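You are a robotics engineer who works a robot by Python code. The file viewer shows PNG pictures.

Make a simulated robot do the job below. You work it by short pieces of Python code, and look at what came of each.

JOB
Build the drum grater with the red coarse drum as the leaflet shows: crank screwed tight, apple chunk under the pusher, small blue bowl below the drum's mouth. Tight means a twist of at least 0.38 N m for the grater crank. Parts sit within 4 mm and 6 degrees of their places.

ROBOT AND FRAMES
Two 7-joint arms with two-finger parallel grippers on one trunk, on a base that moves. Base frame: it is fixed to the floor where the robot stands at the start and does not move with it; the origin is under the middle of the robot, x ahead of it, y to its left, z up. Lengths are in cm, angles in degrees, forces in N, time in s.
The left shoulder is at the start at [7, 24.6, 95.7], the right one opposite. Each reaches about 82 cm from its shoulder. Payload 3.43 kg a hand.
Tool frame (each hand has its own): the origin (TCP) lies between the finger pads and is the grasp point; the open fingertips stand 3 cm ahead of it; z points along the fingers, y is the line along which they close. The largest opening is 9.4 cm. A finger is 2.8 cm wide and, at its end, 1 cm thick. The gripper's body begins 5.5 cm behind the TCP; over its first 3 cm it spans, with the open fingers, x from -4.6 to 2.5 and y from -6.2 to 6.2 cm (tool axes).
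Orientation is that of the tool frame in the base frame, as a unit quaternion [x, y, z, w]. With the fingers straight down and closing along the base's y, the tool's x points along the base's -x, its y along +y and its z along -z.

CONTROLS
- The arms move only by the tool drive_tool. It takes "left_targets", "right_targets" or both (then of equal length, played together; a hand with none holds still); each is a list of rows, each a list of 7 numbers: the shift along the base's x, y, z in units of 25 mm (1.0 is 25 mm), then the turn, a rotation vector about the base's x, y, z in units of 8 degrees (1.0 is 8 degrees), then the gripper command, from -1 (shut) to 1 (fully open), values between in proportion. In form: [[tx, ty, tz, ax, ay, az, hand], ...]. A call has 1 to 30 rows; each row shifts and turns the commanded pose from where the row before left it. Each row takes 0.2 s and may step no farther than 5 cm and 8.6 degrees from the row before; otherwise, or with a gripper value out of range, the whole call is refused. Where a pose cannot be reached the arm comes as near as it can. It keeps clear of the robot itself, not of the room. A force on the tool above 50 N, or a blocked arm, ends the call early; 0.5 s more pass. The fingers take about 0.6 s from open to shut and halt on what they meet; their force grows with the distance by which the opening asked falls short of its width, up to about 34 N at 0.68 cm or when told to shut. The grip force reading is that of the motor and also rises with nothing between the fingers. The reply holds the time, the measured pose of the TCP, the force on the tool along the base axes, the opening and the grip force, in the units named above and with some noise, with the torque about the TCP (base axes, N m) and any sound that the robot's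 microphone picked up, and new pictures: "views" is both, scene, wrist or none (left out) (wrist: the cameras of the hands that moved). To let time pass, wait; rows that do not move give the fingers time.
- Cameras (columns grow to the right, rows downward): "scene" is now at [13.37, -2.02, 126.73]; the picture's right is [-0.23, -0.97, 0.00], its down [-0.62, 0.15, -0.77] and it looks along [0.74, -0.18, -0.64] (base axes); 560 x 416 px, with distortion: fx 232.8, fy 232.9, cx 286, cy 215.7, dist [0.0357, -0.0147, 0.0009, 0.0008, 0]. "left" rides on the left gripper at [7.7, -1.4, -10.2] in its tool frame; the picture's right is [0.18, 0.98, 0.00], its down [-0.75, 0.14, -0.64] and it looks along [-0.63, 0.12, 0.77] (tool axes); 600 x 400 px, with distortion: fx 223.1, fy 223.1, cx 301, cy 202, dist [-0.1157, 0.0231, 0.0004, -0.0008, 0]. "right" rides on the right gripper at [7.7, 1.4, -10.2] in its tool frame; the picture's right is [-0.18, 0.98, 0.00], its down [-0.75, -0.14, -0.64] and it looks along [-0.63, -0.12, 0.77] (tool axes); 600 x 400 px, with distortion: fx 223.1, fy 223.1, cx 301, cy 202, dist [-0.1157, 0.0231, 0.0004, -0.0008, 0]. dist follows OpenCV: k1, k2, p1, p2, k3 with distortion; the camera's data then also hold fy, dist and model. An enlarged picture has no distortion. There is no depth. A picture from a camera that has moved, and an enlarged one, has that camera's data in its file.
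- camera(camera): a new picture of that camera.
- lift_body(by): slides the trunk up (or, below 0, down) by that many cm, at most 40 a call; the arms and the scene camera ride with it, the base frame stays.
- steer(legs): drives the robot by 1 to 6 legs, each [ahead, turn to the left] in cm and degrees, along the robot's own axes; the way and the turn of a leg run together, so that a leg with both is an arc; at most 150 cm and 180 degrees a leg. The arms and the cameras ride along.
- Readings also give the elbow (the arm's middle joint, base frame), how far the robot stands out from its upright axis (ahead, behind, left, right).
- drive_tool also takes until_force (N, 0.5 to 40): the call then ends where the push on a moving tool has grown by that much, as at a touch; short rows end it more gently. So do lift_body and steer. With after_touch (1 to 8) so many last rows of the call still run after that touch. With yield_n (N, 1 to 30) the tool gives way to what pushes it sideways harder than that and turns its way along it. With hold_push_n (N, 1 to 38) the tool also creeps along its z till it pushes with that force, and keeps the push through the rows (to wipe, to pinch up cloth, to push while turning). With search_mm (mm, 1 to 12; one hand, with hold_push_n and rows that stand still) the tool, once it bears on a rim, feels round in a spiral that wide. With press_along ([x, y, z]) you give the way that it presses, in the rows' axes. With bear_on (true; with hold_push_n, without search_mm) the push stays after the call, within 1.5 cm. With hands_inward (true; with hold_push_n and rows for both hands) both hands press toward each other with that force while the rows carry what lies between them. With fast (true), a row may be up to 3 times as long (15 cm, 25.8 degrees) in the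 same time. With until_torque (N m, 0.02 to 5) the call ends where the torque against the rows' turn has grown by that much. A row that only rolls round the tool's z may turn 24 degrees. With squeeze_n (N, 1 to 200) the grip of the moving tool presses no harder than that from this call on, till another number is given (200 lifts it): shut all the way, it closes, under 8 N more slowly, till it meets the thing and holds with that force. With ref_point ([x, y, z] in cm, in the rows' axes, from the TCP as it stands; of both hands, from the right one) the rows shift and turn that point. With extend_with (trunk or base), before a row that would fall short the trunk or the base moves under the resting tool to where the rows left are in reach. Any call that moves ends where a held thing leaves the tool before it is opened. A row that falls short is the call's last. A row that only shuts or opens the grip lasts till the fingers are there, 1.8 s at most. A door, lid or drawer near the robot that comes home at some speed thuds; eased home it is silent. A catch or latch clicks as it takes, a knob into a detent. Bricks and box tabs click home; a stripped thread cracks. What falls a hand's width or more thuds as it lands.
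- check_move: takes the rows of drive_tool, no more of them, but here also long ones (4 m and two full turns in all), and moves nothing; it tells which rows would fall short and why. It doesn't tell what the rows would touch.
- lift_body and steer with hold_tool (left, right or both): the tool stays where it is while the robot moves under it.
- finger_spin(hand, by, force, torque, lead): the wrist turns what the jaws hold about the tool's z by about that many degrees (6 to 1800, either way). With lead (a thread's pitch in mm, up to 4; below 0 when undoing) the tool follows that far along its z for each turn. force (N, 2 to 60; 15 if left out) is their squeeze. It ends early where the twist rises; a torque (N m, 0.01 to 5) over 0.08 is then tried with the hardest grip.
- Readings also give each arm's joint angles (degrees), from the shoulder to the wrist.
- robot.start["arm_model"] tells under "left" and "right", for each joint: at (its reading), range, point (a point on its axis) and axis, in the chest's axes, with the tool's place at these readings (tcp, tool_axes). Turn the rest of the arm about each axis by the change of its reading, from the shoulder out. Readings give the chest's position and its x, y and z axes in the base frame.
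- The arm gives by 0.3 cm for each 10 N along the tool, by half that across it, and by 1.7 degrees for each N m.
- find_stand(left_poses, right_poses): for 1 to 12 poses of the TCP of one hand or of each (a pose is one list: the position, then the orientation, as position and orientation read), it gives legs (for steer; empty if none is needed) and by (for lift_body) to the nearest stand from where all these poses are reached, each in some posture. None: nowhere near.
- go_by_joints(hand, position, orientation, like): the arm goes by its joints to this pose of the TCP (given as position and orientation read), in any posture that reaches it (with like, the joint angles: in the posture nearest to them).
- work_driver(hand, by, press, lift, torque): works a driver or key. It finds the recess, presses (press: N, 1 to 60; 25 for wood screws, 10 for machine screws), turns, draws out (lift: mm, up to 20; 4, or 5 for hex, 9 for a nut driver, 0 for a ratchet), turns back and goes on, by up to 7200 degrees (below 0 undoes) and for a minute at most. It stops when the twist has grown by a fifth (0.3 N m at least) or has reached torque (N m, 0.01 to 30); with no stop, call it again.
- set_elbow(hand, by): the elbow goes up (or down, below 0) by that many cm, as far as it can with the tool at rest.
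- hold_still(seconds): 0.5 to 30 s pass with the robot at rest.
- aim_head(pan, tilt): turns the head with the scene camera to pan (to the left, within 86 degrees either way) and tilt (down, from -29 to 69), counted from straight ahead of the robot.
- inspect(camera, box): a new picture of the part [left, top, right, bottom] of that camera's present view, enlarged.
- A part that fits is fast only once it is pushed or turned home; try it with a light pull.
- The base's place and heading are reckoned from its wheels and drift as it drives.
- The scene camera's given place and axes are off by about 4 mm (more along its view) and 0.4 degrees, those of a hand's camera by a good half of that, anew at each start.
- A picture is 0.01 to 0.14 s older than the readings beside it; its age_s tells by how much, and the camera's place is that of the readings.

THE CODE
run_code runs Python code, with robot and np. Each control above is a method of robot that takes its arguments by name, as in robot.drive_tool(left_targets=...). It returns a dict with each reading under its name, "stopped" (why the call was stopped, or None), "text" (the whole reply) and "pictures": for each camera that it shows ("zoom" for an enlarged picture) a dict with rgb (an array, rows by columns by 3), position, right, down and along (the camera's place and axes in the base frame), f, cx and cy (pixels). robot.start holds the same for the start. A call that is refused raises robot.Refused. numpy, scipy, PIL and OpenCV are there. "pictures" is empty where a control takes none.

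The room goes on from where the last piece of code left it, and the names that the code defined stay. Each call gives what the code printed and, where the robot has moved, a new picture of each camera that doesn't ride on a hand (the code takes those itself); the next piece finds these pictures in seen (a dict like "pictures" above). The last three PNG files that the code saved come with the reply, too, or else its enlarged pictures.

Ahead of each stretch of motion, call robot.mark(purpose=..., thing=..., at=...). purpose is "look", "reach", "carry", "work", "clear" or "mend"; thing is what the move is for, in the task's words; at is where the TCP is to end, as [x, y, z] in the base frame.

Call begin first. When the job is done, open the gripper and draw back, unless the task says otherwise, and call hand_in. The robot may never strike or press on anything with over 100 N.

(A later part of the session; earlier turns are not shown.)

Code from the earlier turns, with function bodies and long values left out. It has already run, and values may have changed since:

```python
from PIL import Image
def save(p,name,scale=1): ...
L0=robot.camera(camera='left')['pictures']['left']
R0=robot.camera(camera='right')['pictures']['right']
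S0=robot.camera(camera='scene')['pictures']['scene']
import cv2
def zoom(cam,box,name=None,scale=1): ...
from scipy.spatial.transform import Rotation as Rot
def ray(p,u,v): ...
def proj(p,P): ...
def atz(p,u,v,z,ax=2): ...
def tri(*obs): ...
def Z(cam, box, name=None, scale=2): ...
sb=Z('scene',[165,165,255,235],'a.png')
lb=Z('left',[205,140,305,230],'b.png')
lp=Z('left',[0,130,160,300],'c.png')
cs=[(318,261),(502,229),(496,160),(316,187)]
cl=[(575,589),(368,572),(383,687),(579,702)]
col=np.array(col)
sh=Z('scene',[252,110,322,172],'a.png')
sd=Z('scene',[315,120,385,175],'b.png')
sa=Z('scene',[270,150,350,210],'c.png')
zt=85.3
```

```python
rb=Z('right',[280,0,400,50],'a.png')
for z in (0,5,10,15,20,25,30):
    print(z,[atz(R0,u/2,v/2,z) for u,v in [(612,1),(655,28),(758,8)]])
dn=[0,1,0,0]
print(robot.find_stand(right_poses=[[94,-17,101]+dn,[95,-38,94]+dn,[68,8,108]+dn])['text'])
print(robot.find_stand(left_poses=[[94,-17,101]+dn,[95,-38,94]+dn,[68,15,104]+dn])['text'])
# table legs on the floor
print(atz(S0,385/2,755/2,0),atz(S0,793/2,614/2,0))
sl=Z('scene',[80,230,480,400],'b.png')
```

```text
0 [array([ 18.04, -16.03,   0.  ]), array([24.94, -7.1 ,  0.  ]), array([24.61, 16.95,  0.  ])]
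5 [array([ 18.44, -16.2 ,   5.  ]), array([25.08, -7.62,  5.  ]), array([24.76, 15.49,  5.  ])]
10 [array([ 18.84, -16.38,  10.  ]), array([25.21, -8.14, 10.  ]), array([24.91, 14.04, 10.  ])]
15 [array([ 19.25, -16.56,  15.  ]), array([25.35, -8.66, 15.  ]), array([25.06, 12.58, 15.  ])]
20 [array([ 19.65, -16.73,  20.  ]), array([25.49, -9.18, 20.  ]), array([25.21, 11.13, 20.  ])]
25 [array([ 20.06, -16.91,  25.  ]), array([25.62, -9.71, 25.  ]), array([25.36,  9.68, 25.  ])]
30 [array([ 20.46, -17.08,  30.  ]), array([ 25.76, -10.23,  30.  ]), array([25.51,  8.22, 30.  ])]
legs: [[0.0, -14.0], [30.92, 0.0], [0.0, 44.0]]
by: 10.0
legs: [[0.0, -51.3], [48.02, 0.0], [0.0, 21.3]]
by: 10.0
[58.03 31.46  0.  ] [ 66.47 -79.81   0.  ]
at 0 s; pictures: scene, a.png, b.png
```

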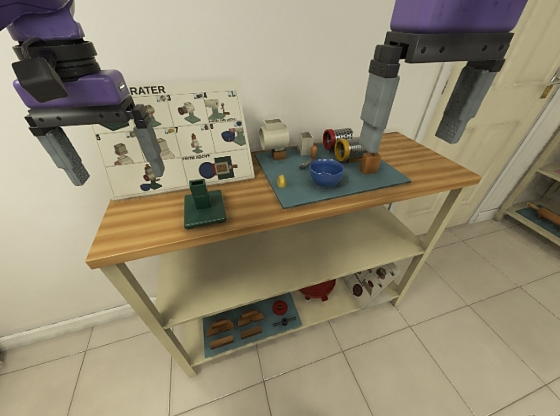

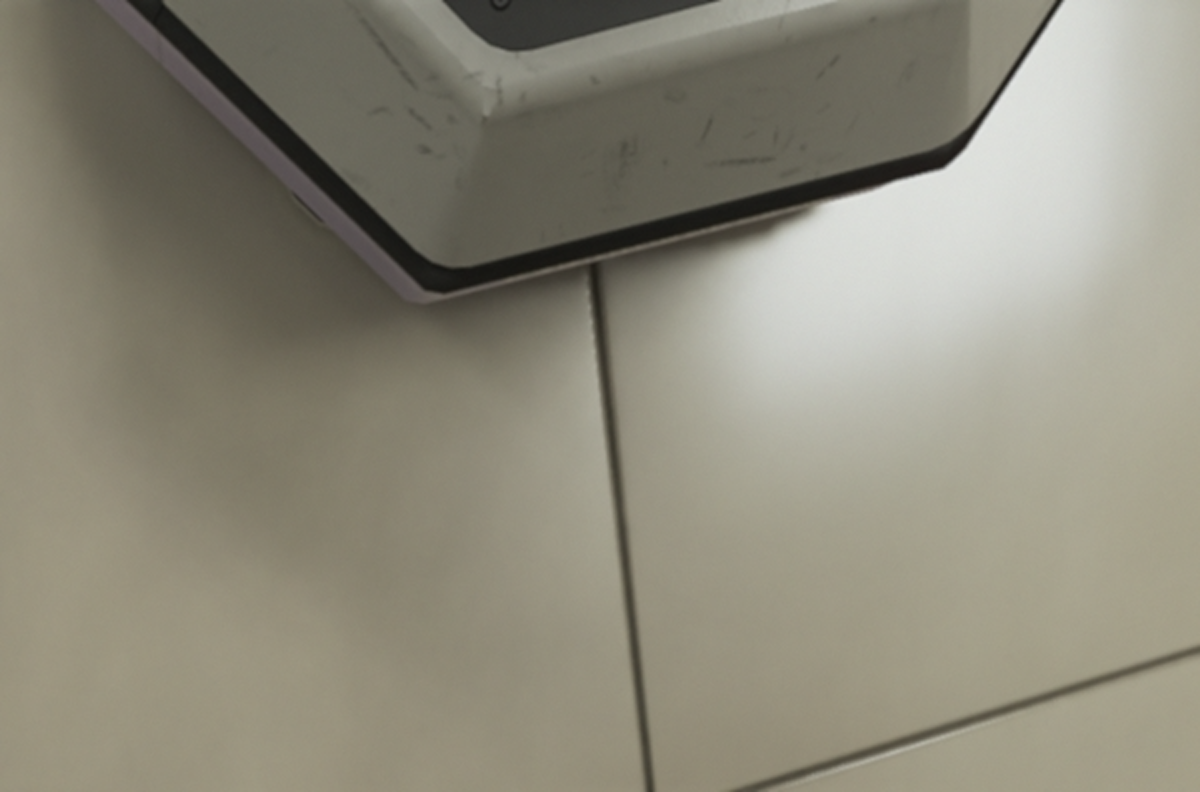

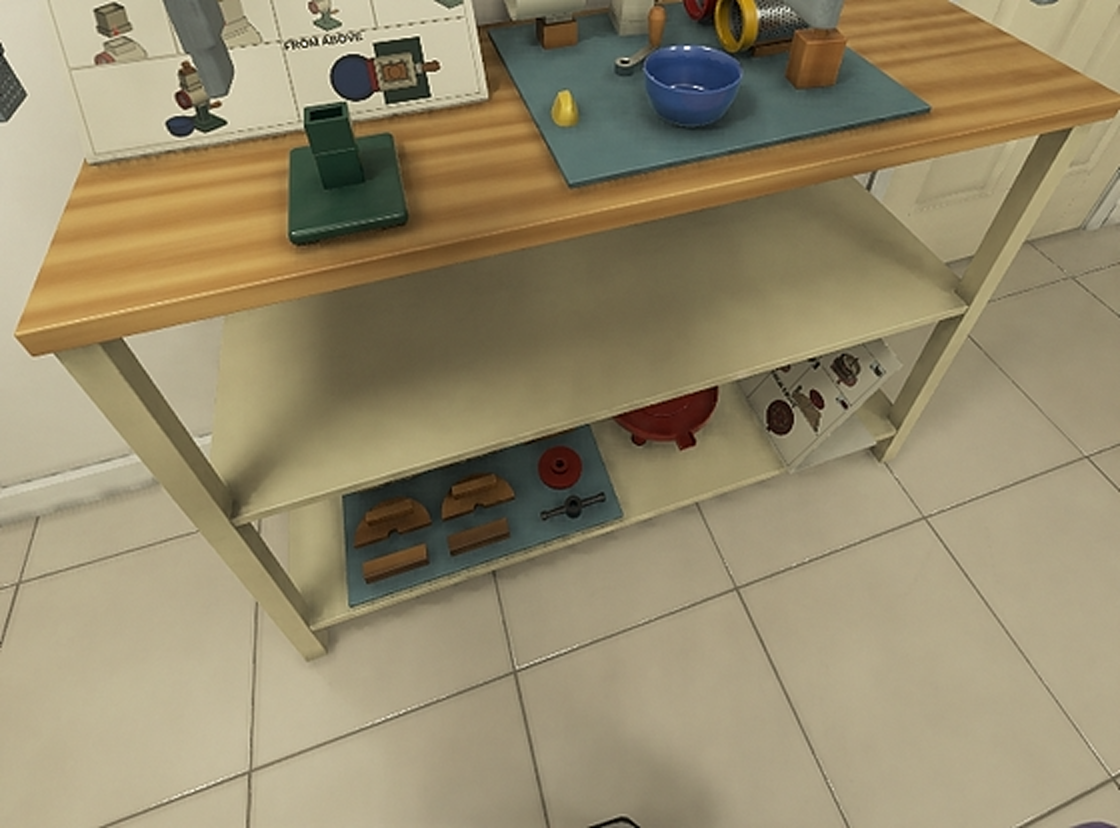

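```python
from scipy.optimize import least_squares
AM=robot.start['arm_model']
def rotm(a,t):
    a=np.array(a,float);a/=np.linalg.norm(a);K=np.array([[0,-a[2],a[1]],[a[2],0,-a[0]],[-a[1],a[0],0]])
    return np.eye(3)+np.sin(t)*K+(1-np.cos(t))*K@K
def Rz(d): return rotm([0,0,1],np.radians(d))
def Ry(d): return rotm([0,1,0],np.radians(d))
def Rx(d): return rotm([1,0,0],np.radians(d))
def fk(h,q,full=False):
    m=AM[h];R=np.eye(3);t=np.zeros(3);pts=[];axs=[]
    for i in range(7):
        p=np.array(m['point'][i]);pts.append(R@p+t);axs.append(R@np.array(m['axis'][i]))
        Ri=rotm(m['axis'][i],np.radians(q[i]-m['at'][i]))
        t=t+R@(p-Ri@p);R=R@Ri
    P=R@np.array(m['tcp'])+t; RT=R@np.array(m['tool_axes']).T
    return (P,RT,np.array(pts),np.array(axs)) if full else (P,RT)
def ik(h,P,R,q0,n=150,k=0.15):
    rg=np.array(AM[h]['range']);q=np.array(q0,float);mid=rg.mean(1);hw=(rg[:,1]-rg[:,0])/2
    for it in range(n):
        p,r,pts,axs=fk(h,q,True)
        e=np.r_[(P-p)/30,Rot.from_matrix(R@r.T).as_rotvec()]
        J=np.vstack([np.cross(axs,p-pts).T/30,axs.T])
        Ji=J.T@np.linalg.inv(J@J.T+1e-4*np.eye(6))
        g=-((q-mid)/hw)**5*k*(it<n-10)
        dq=Ji@e+(np.eye(7)-Ji@J)@g
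        dq*=min(1,0.3/max(1e-9,np.abs(dq).max()))
        q=np.clip(q+np.degrees(dq),rg[:,0],rg[:,1])
    return q,np.linalg.norm(e),np.minimum(q-rg[:,0],rg[:,1]-q).min(),pts[3]
RD=np.diag([-1.,1,-1])
def down(yaw): return Rz(yaw)@RD
def frame(z,x):
    z=np.array(z,float);z/=np.linalg.norm(z);x=np.array(x,float);x=x-z*(x@z);x/=np.linalg.norm(x);return np.stack([x,np.cross(z,x),z],1)
from scipy.spatial.transform import Slerp
def sim(h,q,st,poses,verbose=True):
    C=np.array([st[0],st[1],st[3]]);RC=Rz(st[2]);out=[]
    for name,P,R in poses:
        Pc=RC.T@(np.array(P,float)-C);Rc=RC.T@R
        p0,r0=fk(h,q);w=Rot.from_matrix(Rc@r0.T).as_rotvec();worst=0
        for s in np.linspace(0,1,9)[1:]:
            q,e,m,el=ik(h,p0+s*(Pc-p0),Rot.from_rotvec(w*s).as_matrix()@r0,q,n=20);worst=max(worst,e)
        if verbose: print(f'{name:10s}',np.round(q).astype(int),f'e={e:.3f} w={worst:.3f} m={m:.0f}','elbow',np.round(RC@el+C))
    return q
a=4
U=Rz(a)@[1,0,0];V=Rz(a)@[0,1,0];W=np.array([0,0,1.])
RP=[('hous',[93.5,-17,101.5],down(a)),('housup',[93.5,-17,108],down(a)),('housP',[68.3,9.5,107],down(a)),('drum',[94.6,-38.2,93],down(a+90)),('drumup',[94.6,-38.2,110],down(a+90)),('drumP0',[67,26,101.5],down(a+90)),('drumP',[68,15,101.5],down(a+90)),('crank',[83,-24.5,90],down(-50)),('crankP',[68.6,1,99.6],frame(V,W)),('chute',[96,-29.6,94],down(0)),('chuteP',[68.3,9.5,111],down(a+90)),('pusher',[76,-43,95],down(0)),('bowl',[72,-32,92],down(0))]
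for st in [(30,-5,4,111),(31,-7,15,111),(31,-7,25,111),(31,-7,15,118)]:
    print(st);sim('right',robot.start['right_joint angles'],st,RP)
```

```text
(30, -5, 4, 111)
hous       [ 116   20   59   61  -27 -103   64] e=0.000 w=0.000 m=43 elbow [ 65. -35. 122.]
housup     [ 123   15   52   54  -13 -109   63] e=0.000 w=0.000 m=38 elbow [ 64. -33. 125.]
housP      [132  -4  73  83 -16 -96 104] e=0.000 w=0.000 m=19 elbow [ 60. -23. 130.]
drum       [ 102   45   69   62  -45 -101  -44] e=0.000 w=0.000 m=60 elbow [ 62. -46. 115.]
drumup     [ 125   34   50   48  -17 -118  -44] e=0.000 w=0.000 m=45 elbow [ 62. -42. 124.]
drumP0     [ 111  -23   83   39  -28 -111   21] e=0.535 w=0.535 m=0 elbow [ 62. -13. 120.]
drumP      [ 116  -13   80   73  -30 -101   23] e=0.000 w=0.000 m=10 elbow [ 63. -18. 123.]
crank      [129  37  35 101 -41 -70 114] e=0.000 w=0.000 m=41 elbow [ 60. -44. 124.]
crankP     [ 78  53  82 123  20 -24  64] e=0.000 w=0.000 m=21 elbow [ 59. -49. 107.]
chute      [111  30  51  59 -31 -92  50] e=0.000 w=0.000 m=53 elbow [ 65. -40. 119.]
chuteP     [ 128   -2   82   78  -16 -108   22] e=0.000 w=0.000 m=21 elbow [ 61. -23. 129.]
pusher     [ 126   85   57  112  -49 -112   67] e=0.000 w=0.000 m=32 elbow [ 46. -57. 113.]
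bowl       [ 116   78   63  127  -55 -103   84] e=0.000 w=0.000 m=17 elbow [ 49. -56. 113.]
(31, -7, 15, 111)
hous       [ 122   40   58   80  -33 -103   75] e=0.000 w=0.000 m=48 elbow [ 69. -40. 122.]
housup     [ 131   35   53   75  -22 -108   74] e=0.000 w=0.000 m=39 elbow [ 67. -38. 126.]
housP      [135   6  69  92 -17 -94 112] e=0.000 w=0.000 m=29 elbow [ 65. -24. 131.]
drum       [ 109   68   66   81  -50 -103  -35] e=0.000 w=0.000 m=61 elbow [ 63. -51. 114.]
drumup     [ 135   58   54   71  -26 -125  -28] e=0.000 w=0.000 m=35 elbow [ 63. -48. 122.]
drumP0     [ 112  -23   79   44  -27 -108   26] e=0.195 w=0.195 m=0 elbow [ 64.  -9. 120.]
drumP      [118  -2  77  82 -30 -98  30] e=0.000 w=0.000 m=21 elbow [ 68. -18. 124.]
crank      [138  57  30 114 -52 -78 127] e=0.000 w=0.000 m=30 elbow [ 63. -48. 122.]
crankP     [ 70  67  87 134  26 -16  52] e=0.000 w=0.000 m=10 elbow [ 63. -50. 106.]
chute      [117  54  53  79 -43 -95  62] e=0.000 w=0.000 m=53 elbow [ 67. -46. 118.]
chuteP     [ 128    8   81   88  -17 -108   32] e=0.000 w=0.000 m=31 elbow [ 67. -24. 129.]
pusher     [ 114  108   75  124  -47 -126   76] e=0.000 w=0.000 m=20 elbow [ 46. -58. 108.]
bowl       [  99   99   82  138  -55 -111   91] e=0.000 w=0.000 m=6 elbow [ 50. -57. 110.]
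(31, -7, 25, 111)
hous       [ 126   60   58   92  -37 -109   84] e=0.000 w=0.000 m=44 elbow [ 71. -42. 120.]
housup     [ 135   56   55   87  -27 -117   85] e=0.000 w=0.000 m=35 elbow [ 70. -41. 123.]
housP      [137  18  67 102 -19 -93 119] e=0.000 w=0.000 m=33 elbow [ 69. -24. 131.]
drum       [ 114   88   66   90  -53 -111  -31] e=0.000 w=0.000 m=53 elbow [ 63. -51. 111.]
drumup     [ 136   79   66   80  -26 -147   -9] e=0.000 w=0.000 m=17 elbow [ 65. -49. 116.]
drumP0     [ 116  -12   74   62  -26 -102   32] e=0.000 w=0.000 m=11 elbow [ 67.  -8. 122.]
drumP      [121  11  73  94 -31 -95  35] e=0.000 w=0.000 m=34 elbow [ 72. -18. 125.]
crank      [ 133   90   44  123  -59 -105  141] e=0.000 w=0.000 m=21 elbow [ 63. -51. 111.]
crankP     [ 97  83  56 142  51 -21  28] e=0.000 w=0.000 m=2 elbow [ 65. -50. 110.]
chute      [ 118   76   61   90  -50 -106   71] e=0.000 w=0.000 m=52 elbow [ 68. -47. 114.]
chuteP     [ 129   21   80   98  -18 -110   40] e=0.000 w=0.000 m=41 elbow [ 71. -24. 128.]
pusher     [ 100  126   90  128  -47 -124   70] e=0.000 w=0.000 m=16 elbow [ 45. -55. 109.]
bowl       [  85  120   94  144  -55 -106   83] e=0.021 w=0.021 m=0 elbow [ 48. -55. 112.]
(31, -7, 15, 118)
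hous       [114  42  59  83 -42 -94  73] e=0.000 w=0.000 m=56 elbow [ 70. -40. 126.]
housup     [124  39  54  80 -32 -99  73] e=0.000 w=0.000 m=46 elbow [ 69. -39. 130.]
housP      [129   5  66  96 -27 -84 111] e=0.000 w=0.000 m=28 elbow [ 67. -23. 135.]
drum       [103  67  63  80 -55 -90 -41] e=0.000 w=0.000 m=64 elbow [ 64. -50. 120.]
drumup     [ 126   64   58   77  -37 -116  -31] e=0.000 w=0.000 m=44 elbow [ 63. -50. 126.]
drumP0     [ 103  -23   78   48  -38 -102   26] e=0.162 w=0.162 m=0 elbow [ 65.  -9. 123.]
drumP      [109  -2  76  85 -42 -93  32] e=0.000 w=0.000 m=21 elbow [ 70. -18. 127.]
crank      [129  52  27 112 -59 -64 124] e=0.000 w=0.000 m=32 elbow [ 65. -46. 128.]
crankP     [ 59  63  88 127  28 -22  41] e=0.000 w=0.000 m=17 elbow [ 63. -49. 110.]
chute      [111  52  50  79 -48 -84  58] e=0.000 w=0.000 m=59 elbow [ 68. -45. 123.]
chuteP     [122   9  78  94 -28 -99  31] e=0.000 w=0.000 m=32 elbow [ 69. -24. 133.]
pusher     [ 114  109   63  123  -63 -111   67] e=0.000 w=0.000 m=21 elbow [ 46. -58. 114.]
bowl       [ 98  98  68 137 -72 -97  85] e=0.000 w=0.000 m=7 elbow [ 51. -57. 117.]
at 0 s; pictures: none, as the robot has not moved
```

```python
nk=np.array([atz(sh,u,v,100.06) for u,v in [(279,186),(510,161),(457,107),(235,132)]]);print(nk,nk.mean(0))
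print('block',[atz(sh,u,v,86.75) for u,v in [(391,672),(546,649),(354,622)]])
xc=nk.mean(0)[0]
print('mouth top/bot',atz(sh,203,224,xc+1,0),atz(sh,247,536,xc-1.5,0),'centre',atz(sh,225,380,xc-.3,0))
print('back top',atz(sh,527,187,xc+1.6,0),'back near',atz(sh,589,400,xc-3.5,0))
print('shoulder',[atz(sh,u,v,xc-1.4,0) for u,v in [(399,551),(523,533),(398,517)]])
print('block top',[atz(sh,u,v,91.7,0) for u,v in [(387,563),(545,541)]])
print('drum',[atz(sd,u,v,x,0) for u,v,x in [(218,140,96),(228,450,93.2),(275,133,96),(548,116,96.3),(220,296,94.6)]])
def best(h,st,P,R,q0):
    C=np.array([st[0],st[1],st[3]]);RC=Rz(st[2])
    return ik(h,RC.T@(np.array(P,float)-C),RC.T@R,q0,n=120,k=.4)
qR=[116,20,59,70,-27,-103,30];qL=[116,20,59,70,27,-103,30]
for st in [(30,2,4,113),(30,0,10,113),(30,0,15,113),(30,3,10,113),(31,-3,15,113),(31,-3,20,113)]:
    print(st)
    for n,P,R in RP:
        if n in('drum','drumP0','crankP','chute'):
            q,e,m,el=best('right',st,P,R,qR);print('  ',n,np.round(q),round(e,3),round(m))
    for t in (0,30):
        q,e,m,el=best('left',st,[72,-21.5,93],Ry(-t)@down(0),robot.start['left_joint angles']);print('   bowlL',np.round(q),round(e,3),round(m))
```

```text
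[[ 92.02 -14.07 100.06]
 [ 92.48 -20.07 100.06]
 [ 96.93 -19.66 100.06]
 [ 96.31 -13.66 100.06]] [ 94.44 -16.86 100.06]
block [array([ 91.78, -16.42,  86.75]), array([ 92.13, -20.92,  86.75]), array([ 95.05, -16.01,  86.75])]
mouth top/bot [ 95.44 -12.55  98.09] [ 92.94 -12.83  90.6 ] centre [ 94.14 -12.68  94.44]
back top [ 96.04 -21.34  98.15] back near [ 90.94 -21.79  94.3 ]
shoulder [array([ 93.04, -16.99,  89.68]), array([ 93.04, -20.48,  89.83]), array([ 93.04, -17.  ,  90.66])]
block top [array([ 91.7 , -16.4 ,  89.99]), array([ 91.7 , -20.79,  90.16])]
drum [array([ 96.  , -37.85,  94.9 ]), array([ 93.2 , -37.88,  87.9 ]), array([ 96.  , -39.37,  94.95]), array([ 96.3 , -47.02,  94.64]), array([ 94.6 , -37.78,  91.44])]
(30, 2, 4, 113)
   drum [111.  43.  44.  55. -32. -89. -62.] 0.0 53
   drumP0 [ 111.  -21.   82.   63.  -33. -103.   24.] 0.0 2
   crankP [ 99.  61.  55. 125.  39. -40.  54.] 0.0 19
   chute [113.  33.  40.  57. -27. -87.  38.] 0.0 55
   bowlL [  94.  -23.   83.   45.  -49. -104.  106.] 0.394 0
   bowlL [  91.  -23.   83.   67.  -84. -103.  127.] 0.242 0
(30, 0, 10, 113)
   drum [115.  56.  48.  66. -41. -91. -54.] 0.0 55
   drumP0 [ 111.  -17.   80.   65.  -33. -102.   27.] 0.0 6
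   crankP [ 98.  69.  55. 130.  39. -35.  49.] 0.0 14
   chute [117.  45.  43.  68. -36. -88.  46.] 0.0 53
   bowlL [  93.  -23.   84.   46.  -50. -104.  104.] 0.497 0
   bowlL [  89.  -23.   84.   68.  -87. -102.  124.] 0.327 0
(30, 0, 15, 113)
   drum [115.  68.  53.  72. -48. -96. -50.] 0.0 55
   drumP0 [113. -10.  78.  72. -33. -99.  30.] 0.0 13
   crankP [ 98.  78.  54. 134.  33. -34.  51.] 0.0 10
   chute [118.  58.  48.  74. -43. -92.  51.] 0.0 52
   bowlL [  92.  -23.   85.   44.  -51. -105.  102.] 0.683 0
   bowlL [  87.  -23.   85.   66.  -89. -103.  121.] 0.506 0
(30, 3, 10, 113)
   drum [114.  57.  47.  63. -40. -92. -59.] 0.0 56
   drumP0 [114. -11.  79.  75. -33. -99.  28.] 0.0 12
   crankP [100.  75.  53. 130.  31. -39.  58.] 0.0 14
   chute [117.  48.  43.  66. -36. -89.  43.] 0.0 53
   bowlL [  92.  -23.   85.   37.  -51. -105.  103.] 0.619 0
   bowlL [  87.  -23.   85.   62.  -88. -104.  123.] 0.542 0
(31, -3, 15, 113)
   drum [116.  69.  54.  78. -50. -97. -44.] 0.0 54
   drumP0 [ 111.  -17.   80.   63.  -33. -103.   30.] 0.0 6
   crankP [ 95.  72.  57. 134.  44. -29.  39.] 0.0 10
   chute [118.  57.  49.  79. -44. -92.  57.] 0.0 52
   bowlL [  94.  -23.   84.   52.  -50. -103.  104.] 0.451 0
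   bowlL [  90.  -23.   84.   74.  -87. -102.  123.] 0.287 0
(31, -3, 20, 113)
   drum [ 113.   81.   62.   83.  -54. -103.  -40.] 0.0 57
   drumP0 [ 113.  -10.   77.   70.  -32. -100.   33.] 0.0 13
   crankP [ 97.  82.  54. 138.  39. -28.  41.] 0.0 6
   chute [117.  69.  55.  84. -50. -98.  61.] 0.0 53
   bowlL [  93.  -23.   85.   50.  -51. -104.  102.] 0.63 0
   bowlL [  87.  -23.   85.   72.  -89. -103.  121.] 0.456 0
at 0 s; pictures: none, as the robot has not moved
```

```python
robot.mark(purpose='reach',thing='grater housing',at=[94.4,-16.9,101.5])
r=robot.lift_body(by=17); print(r['stopped'],r['chest position'])
# free pictures from this height, for calibration
PA={c:robot.camera(camera=c)['pictures'][c] for c in('scene','left','right')}
def Zat(cam,P,half,name=None,scale=2):
    p=robot.camera(camera=cam)['pictures'][cam]
    u,v=proj(p,P)[0];H,Wd=p['rgb'].shape[:2]
    hv=half*H/Wd
    box=[max(0,u-half),max(0,v-hv),min(Wd,u+half),min(H,v+hv)]
    return Z(cam,np.round(box),name,scale)
sb1=Zat('scene',[68.3,8.3,91],45); lb1=Zat('left',[68.3,8.3,91],50)
r=robot.steer(legs=[[29.0,11]]); print(r['text'])
r=robot.aim_head(pan=-25,tilt=54); print(r['stopped'])
PB={c:robot.camera(camera=c)['pictures'][c] for c in('scene','left','right')}
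save(PB['scene'],'a.png',2);save(PB['left'],'b.png',2);save(PB['right'],'c.png',2)
```

```text
None [0.03, 0.05, 112.64]
time: 5.1
left_position: [73.64, 27.28, 128.6]
left_orientation: [-0.097, 0.995, 0.0, -0.001]
left_contact_force: [0.1, 0.0, -0.5]
left_wrist_torque: [-0.02, 0.0, 0.01]
left_opening: 9.41
left_grasp_force: 0.0
left_joint angles: [163.7, 1.8, 19.2, 66.3, 35.2, -122.3, 59.2]
left_elbow: [40.69, 30.2, 140.01]
right_position: [68.14, -11.75, 135.63]
right_orientation: [-0.097, 0.995, 0.0, -0.001]
right_contact_force: [0.2, 0.6, -0.9]
right_wrist_torque: [0.01, 0.02, 0.0]
right_opening: 9.39
right_grasp_force: 0.2
right_joint angles: [169.4, 34.6, 53.7, 81.5, 38.4, -160.4, 110.9]
right_elbow: [48.57, -33.05, 137.12]
trunk travel left (down, up): [-70.7, 13.3]
robot x, y, heading: [28.3, 3.07, 11.0]
stands out: [55.3, 27.2, 30.9, 47.1]
chest position: [28.2, 2.85, 112.66]
chest axes: [[0.9813, 0.1924, -0.0017], [-0.1924, 0.9813, -0.0002], [0.0016, 0.0006, 1.0]]
head pan, tilt: [-13.5, 40.0]
None
at 6 s; pictures: scene, a.png, b.png, c.png
```

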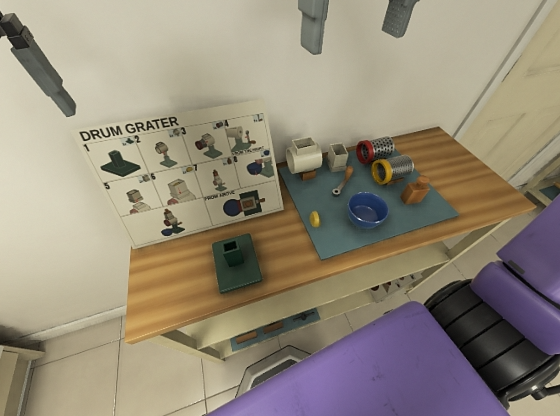

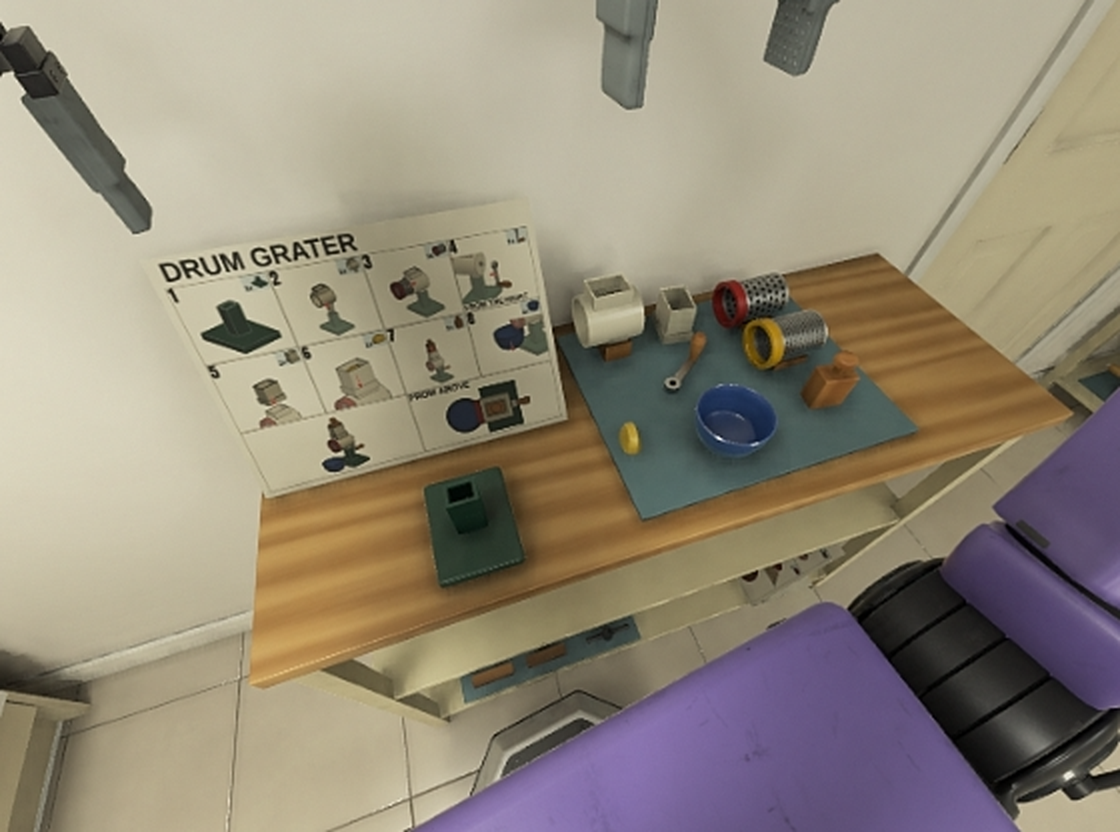

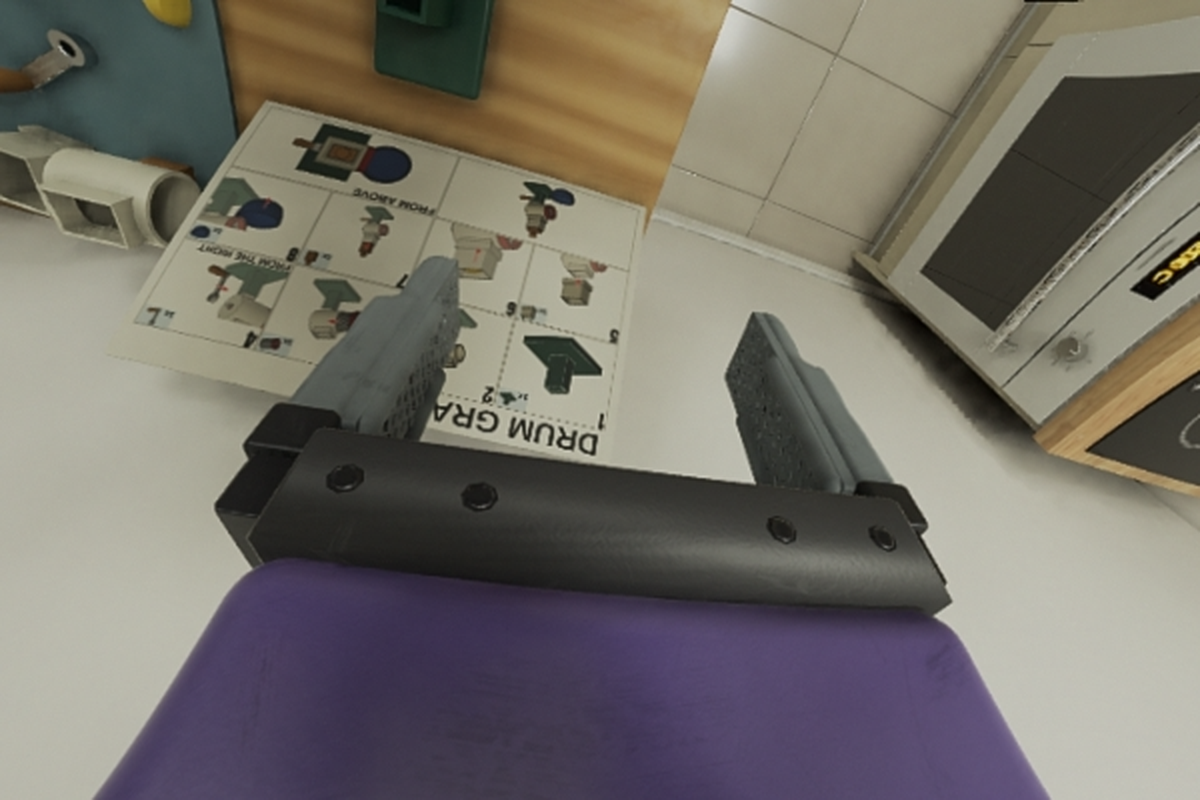

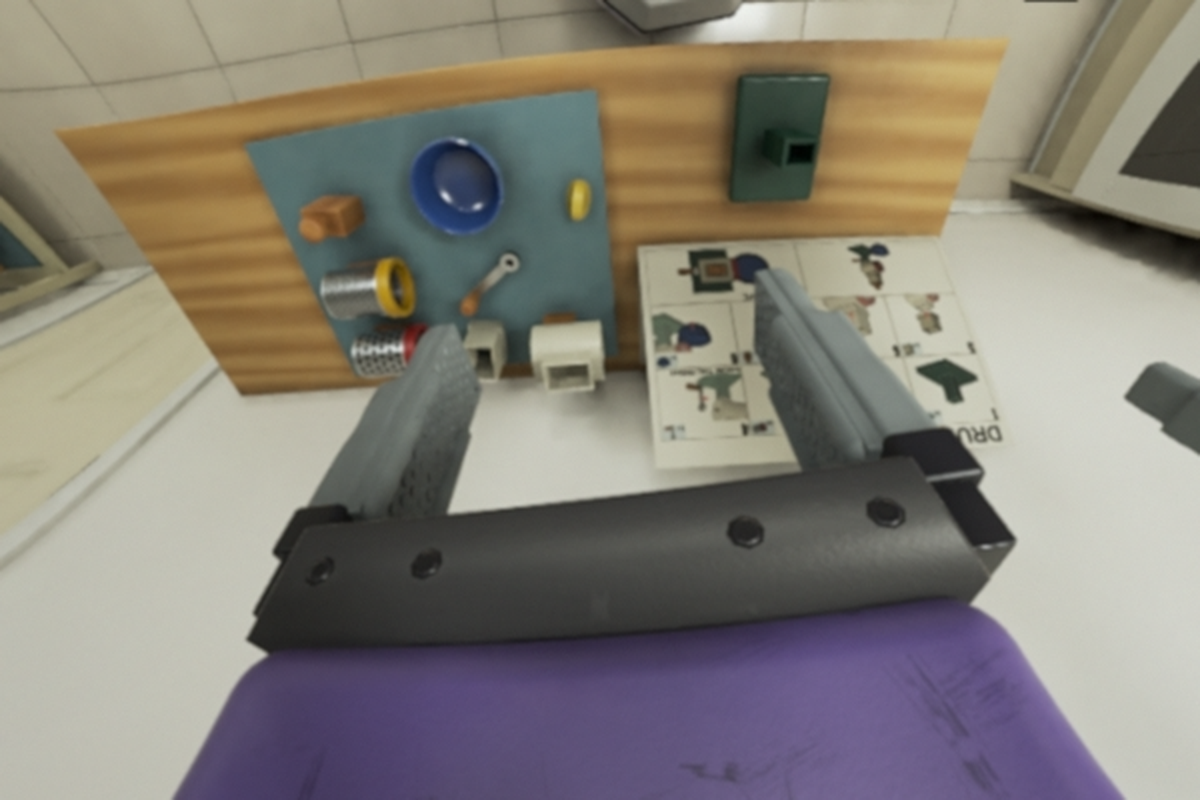

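```python
leafS=Z('scene',[65,90,295,255],'a.png')
Z('scene',[135,120,200,175],'b.png'); Z('scene',[145,160,215,240],'c.png')
leafL=Z('left',[45,40,335,240]); leafR=Z('right',[310,110,515,245])
topS=Z('scene',[200,172,290,235])
```

```text
at 6 s; pictures: a.png, b.png, c.png
```

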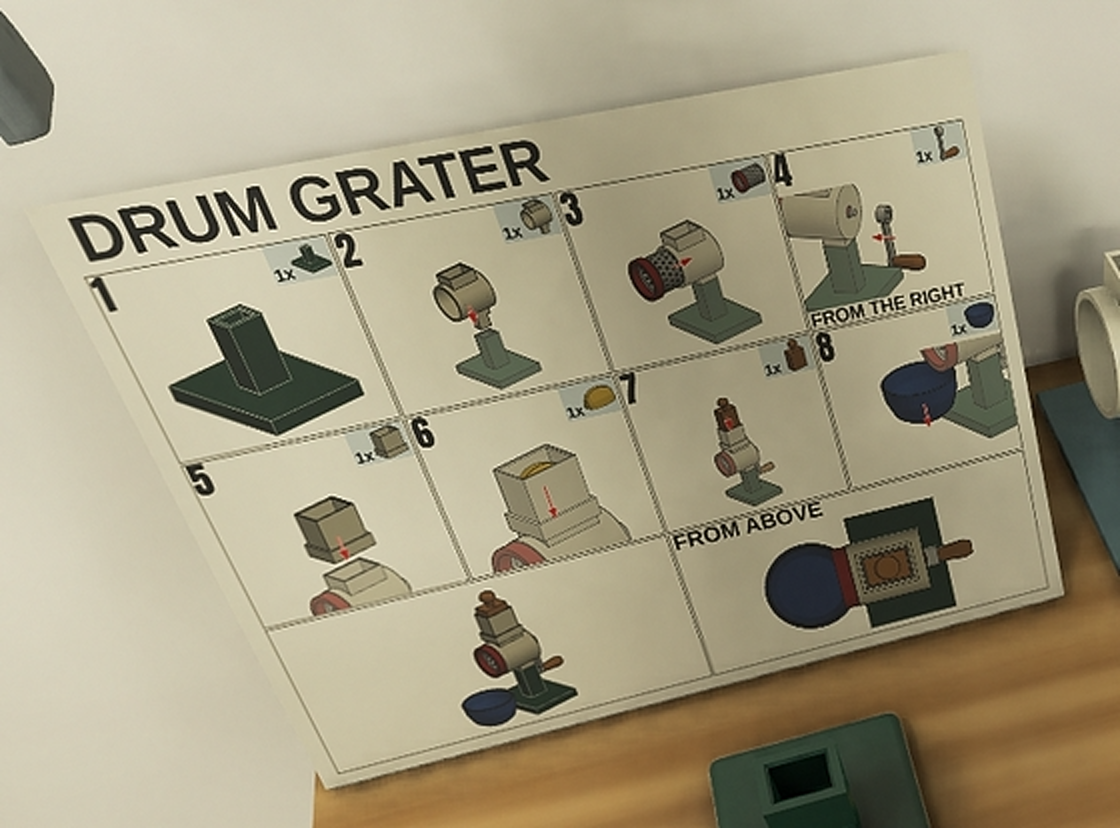

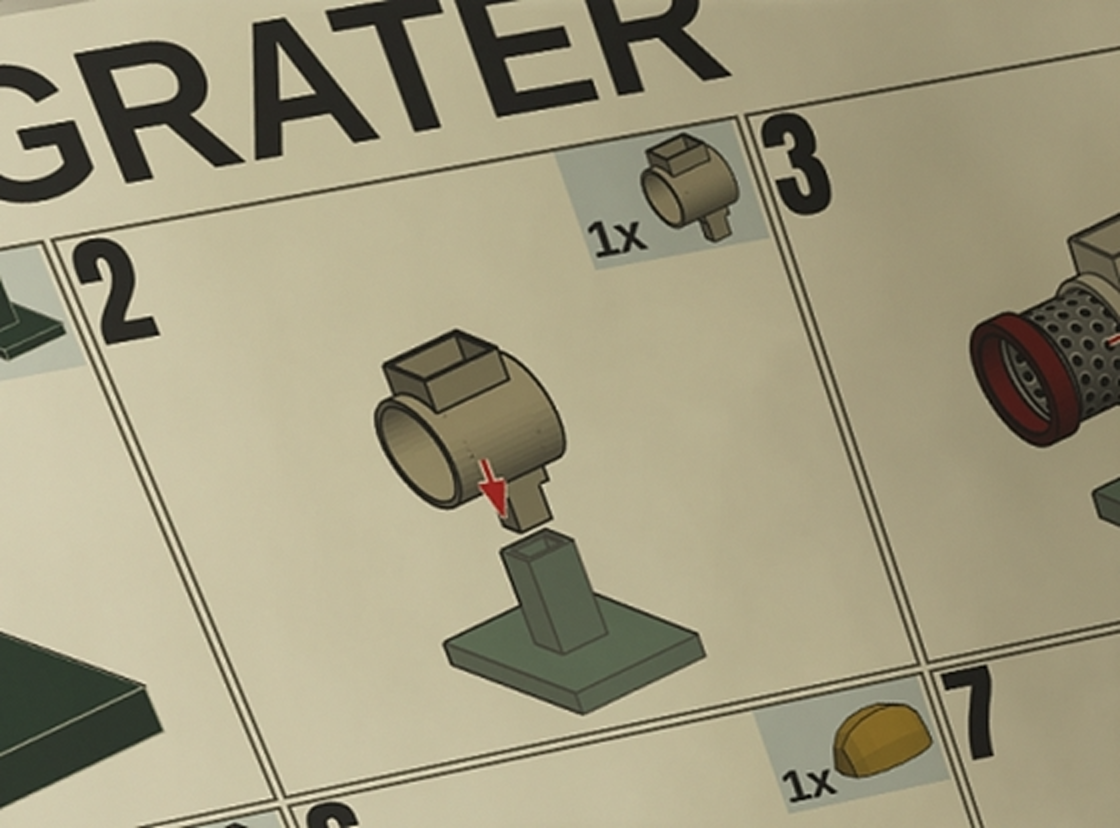

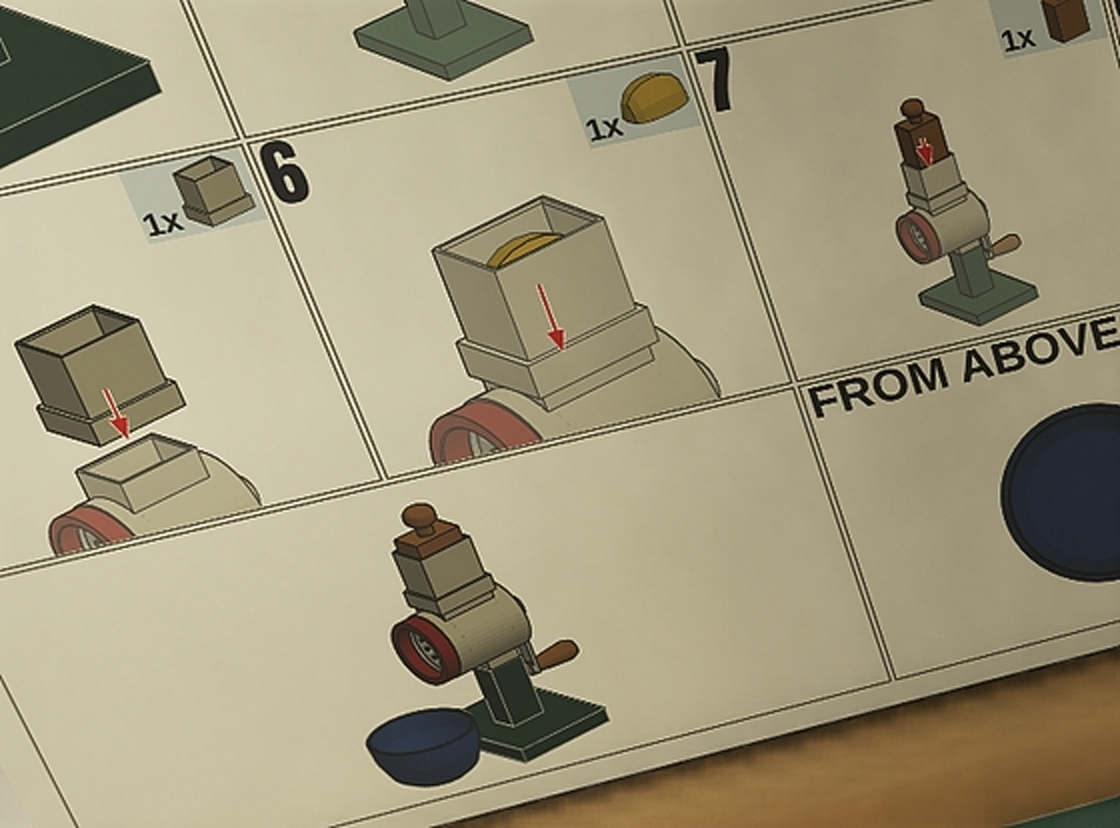

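```python
sb2=Z('scene',[195,228,285,298],'a.png'); rb2=Z('right',[340,28,440,108],'b.png'); lb2=Z('left',[170,0,260,55],'c.png')
```

```text
at 6 s; pictures: a.png, b.png, c.png
```

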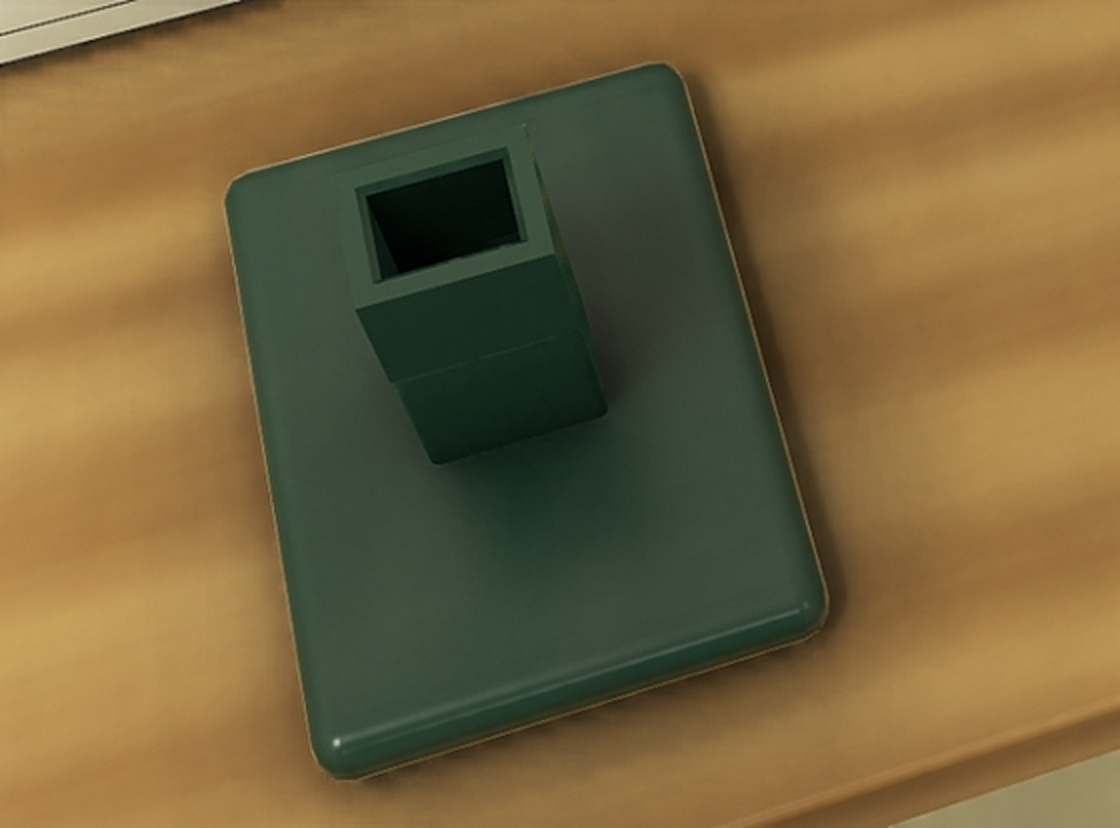

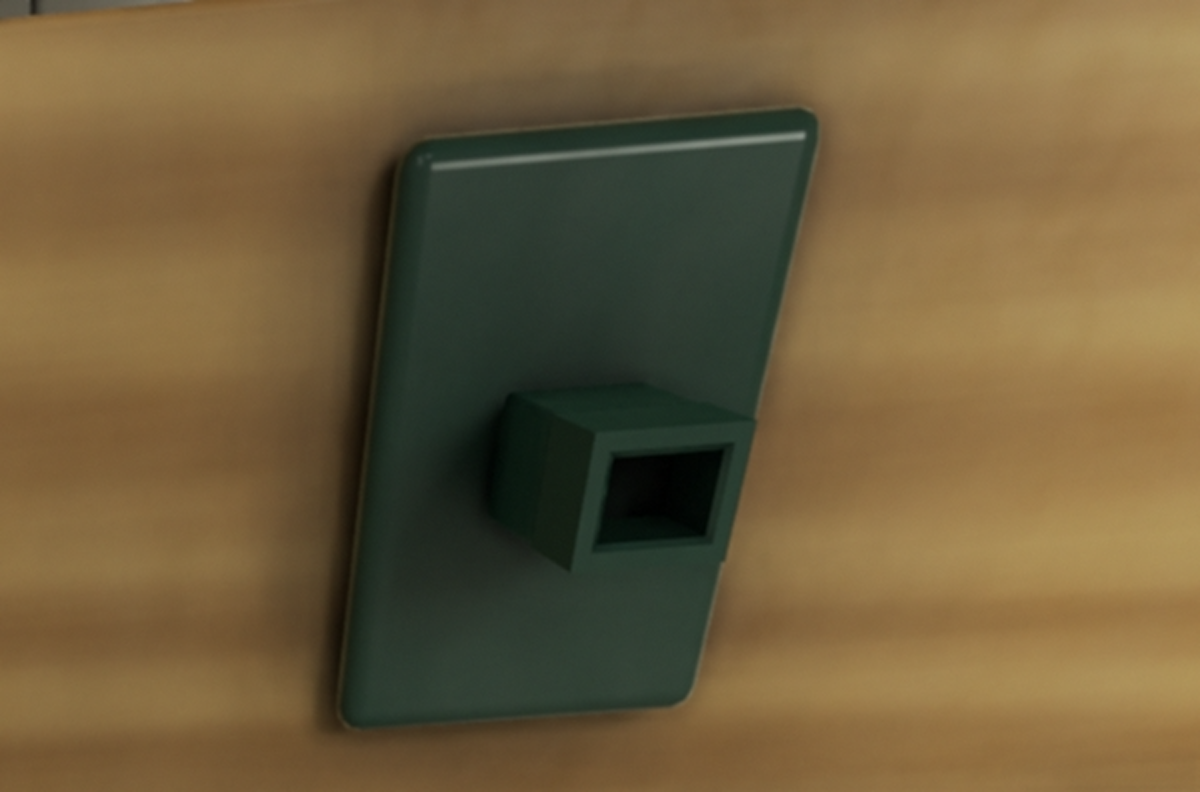

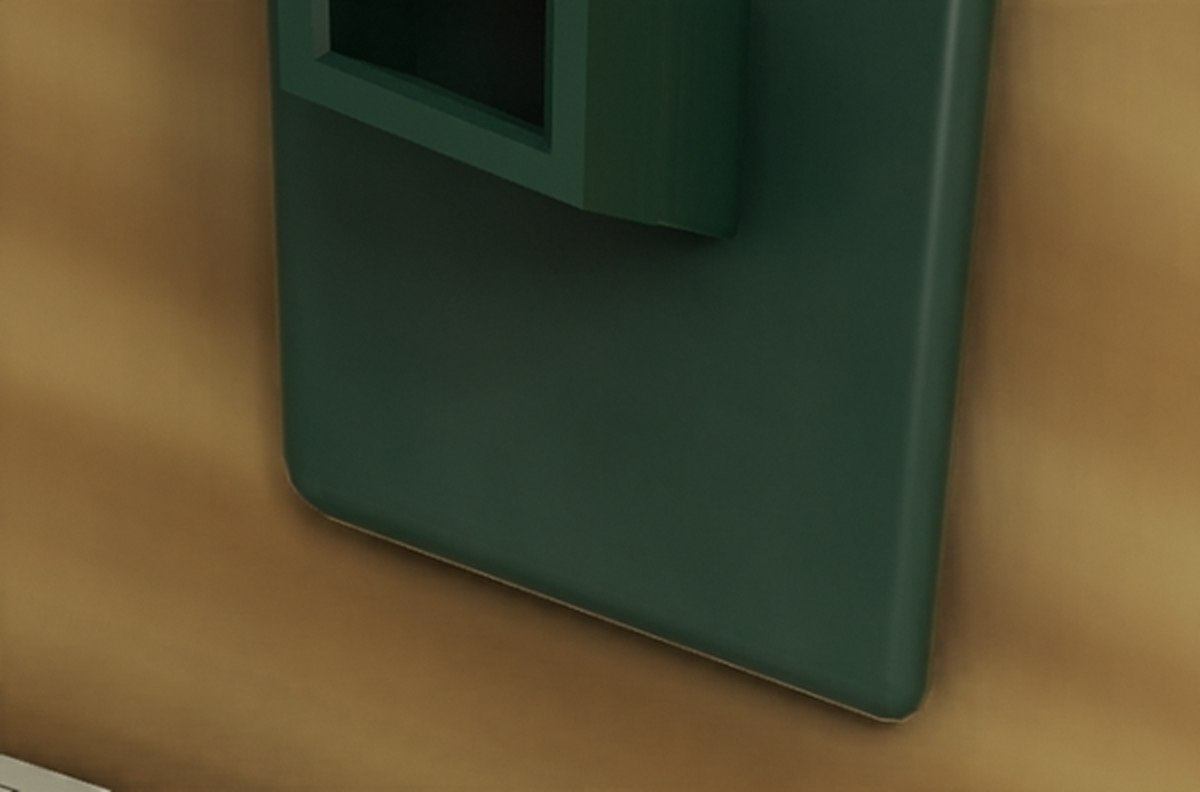

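```python
sh2=Z('scene',[275,130,365,200],'a.png'); rh2=Z('right',[215,120,325,200],'b.png'); lh2=Z('left',[0,0,140,130],'c.png')
```

```text
at 6 s; pictures: a.png, b.png, c.png
```

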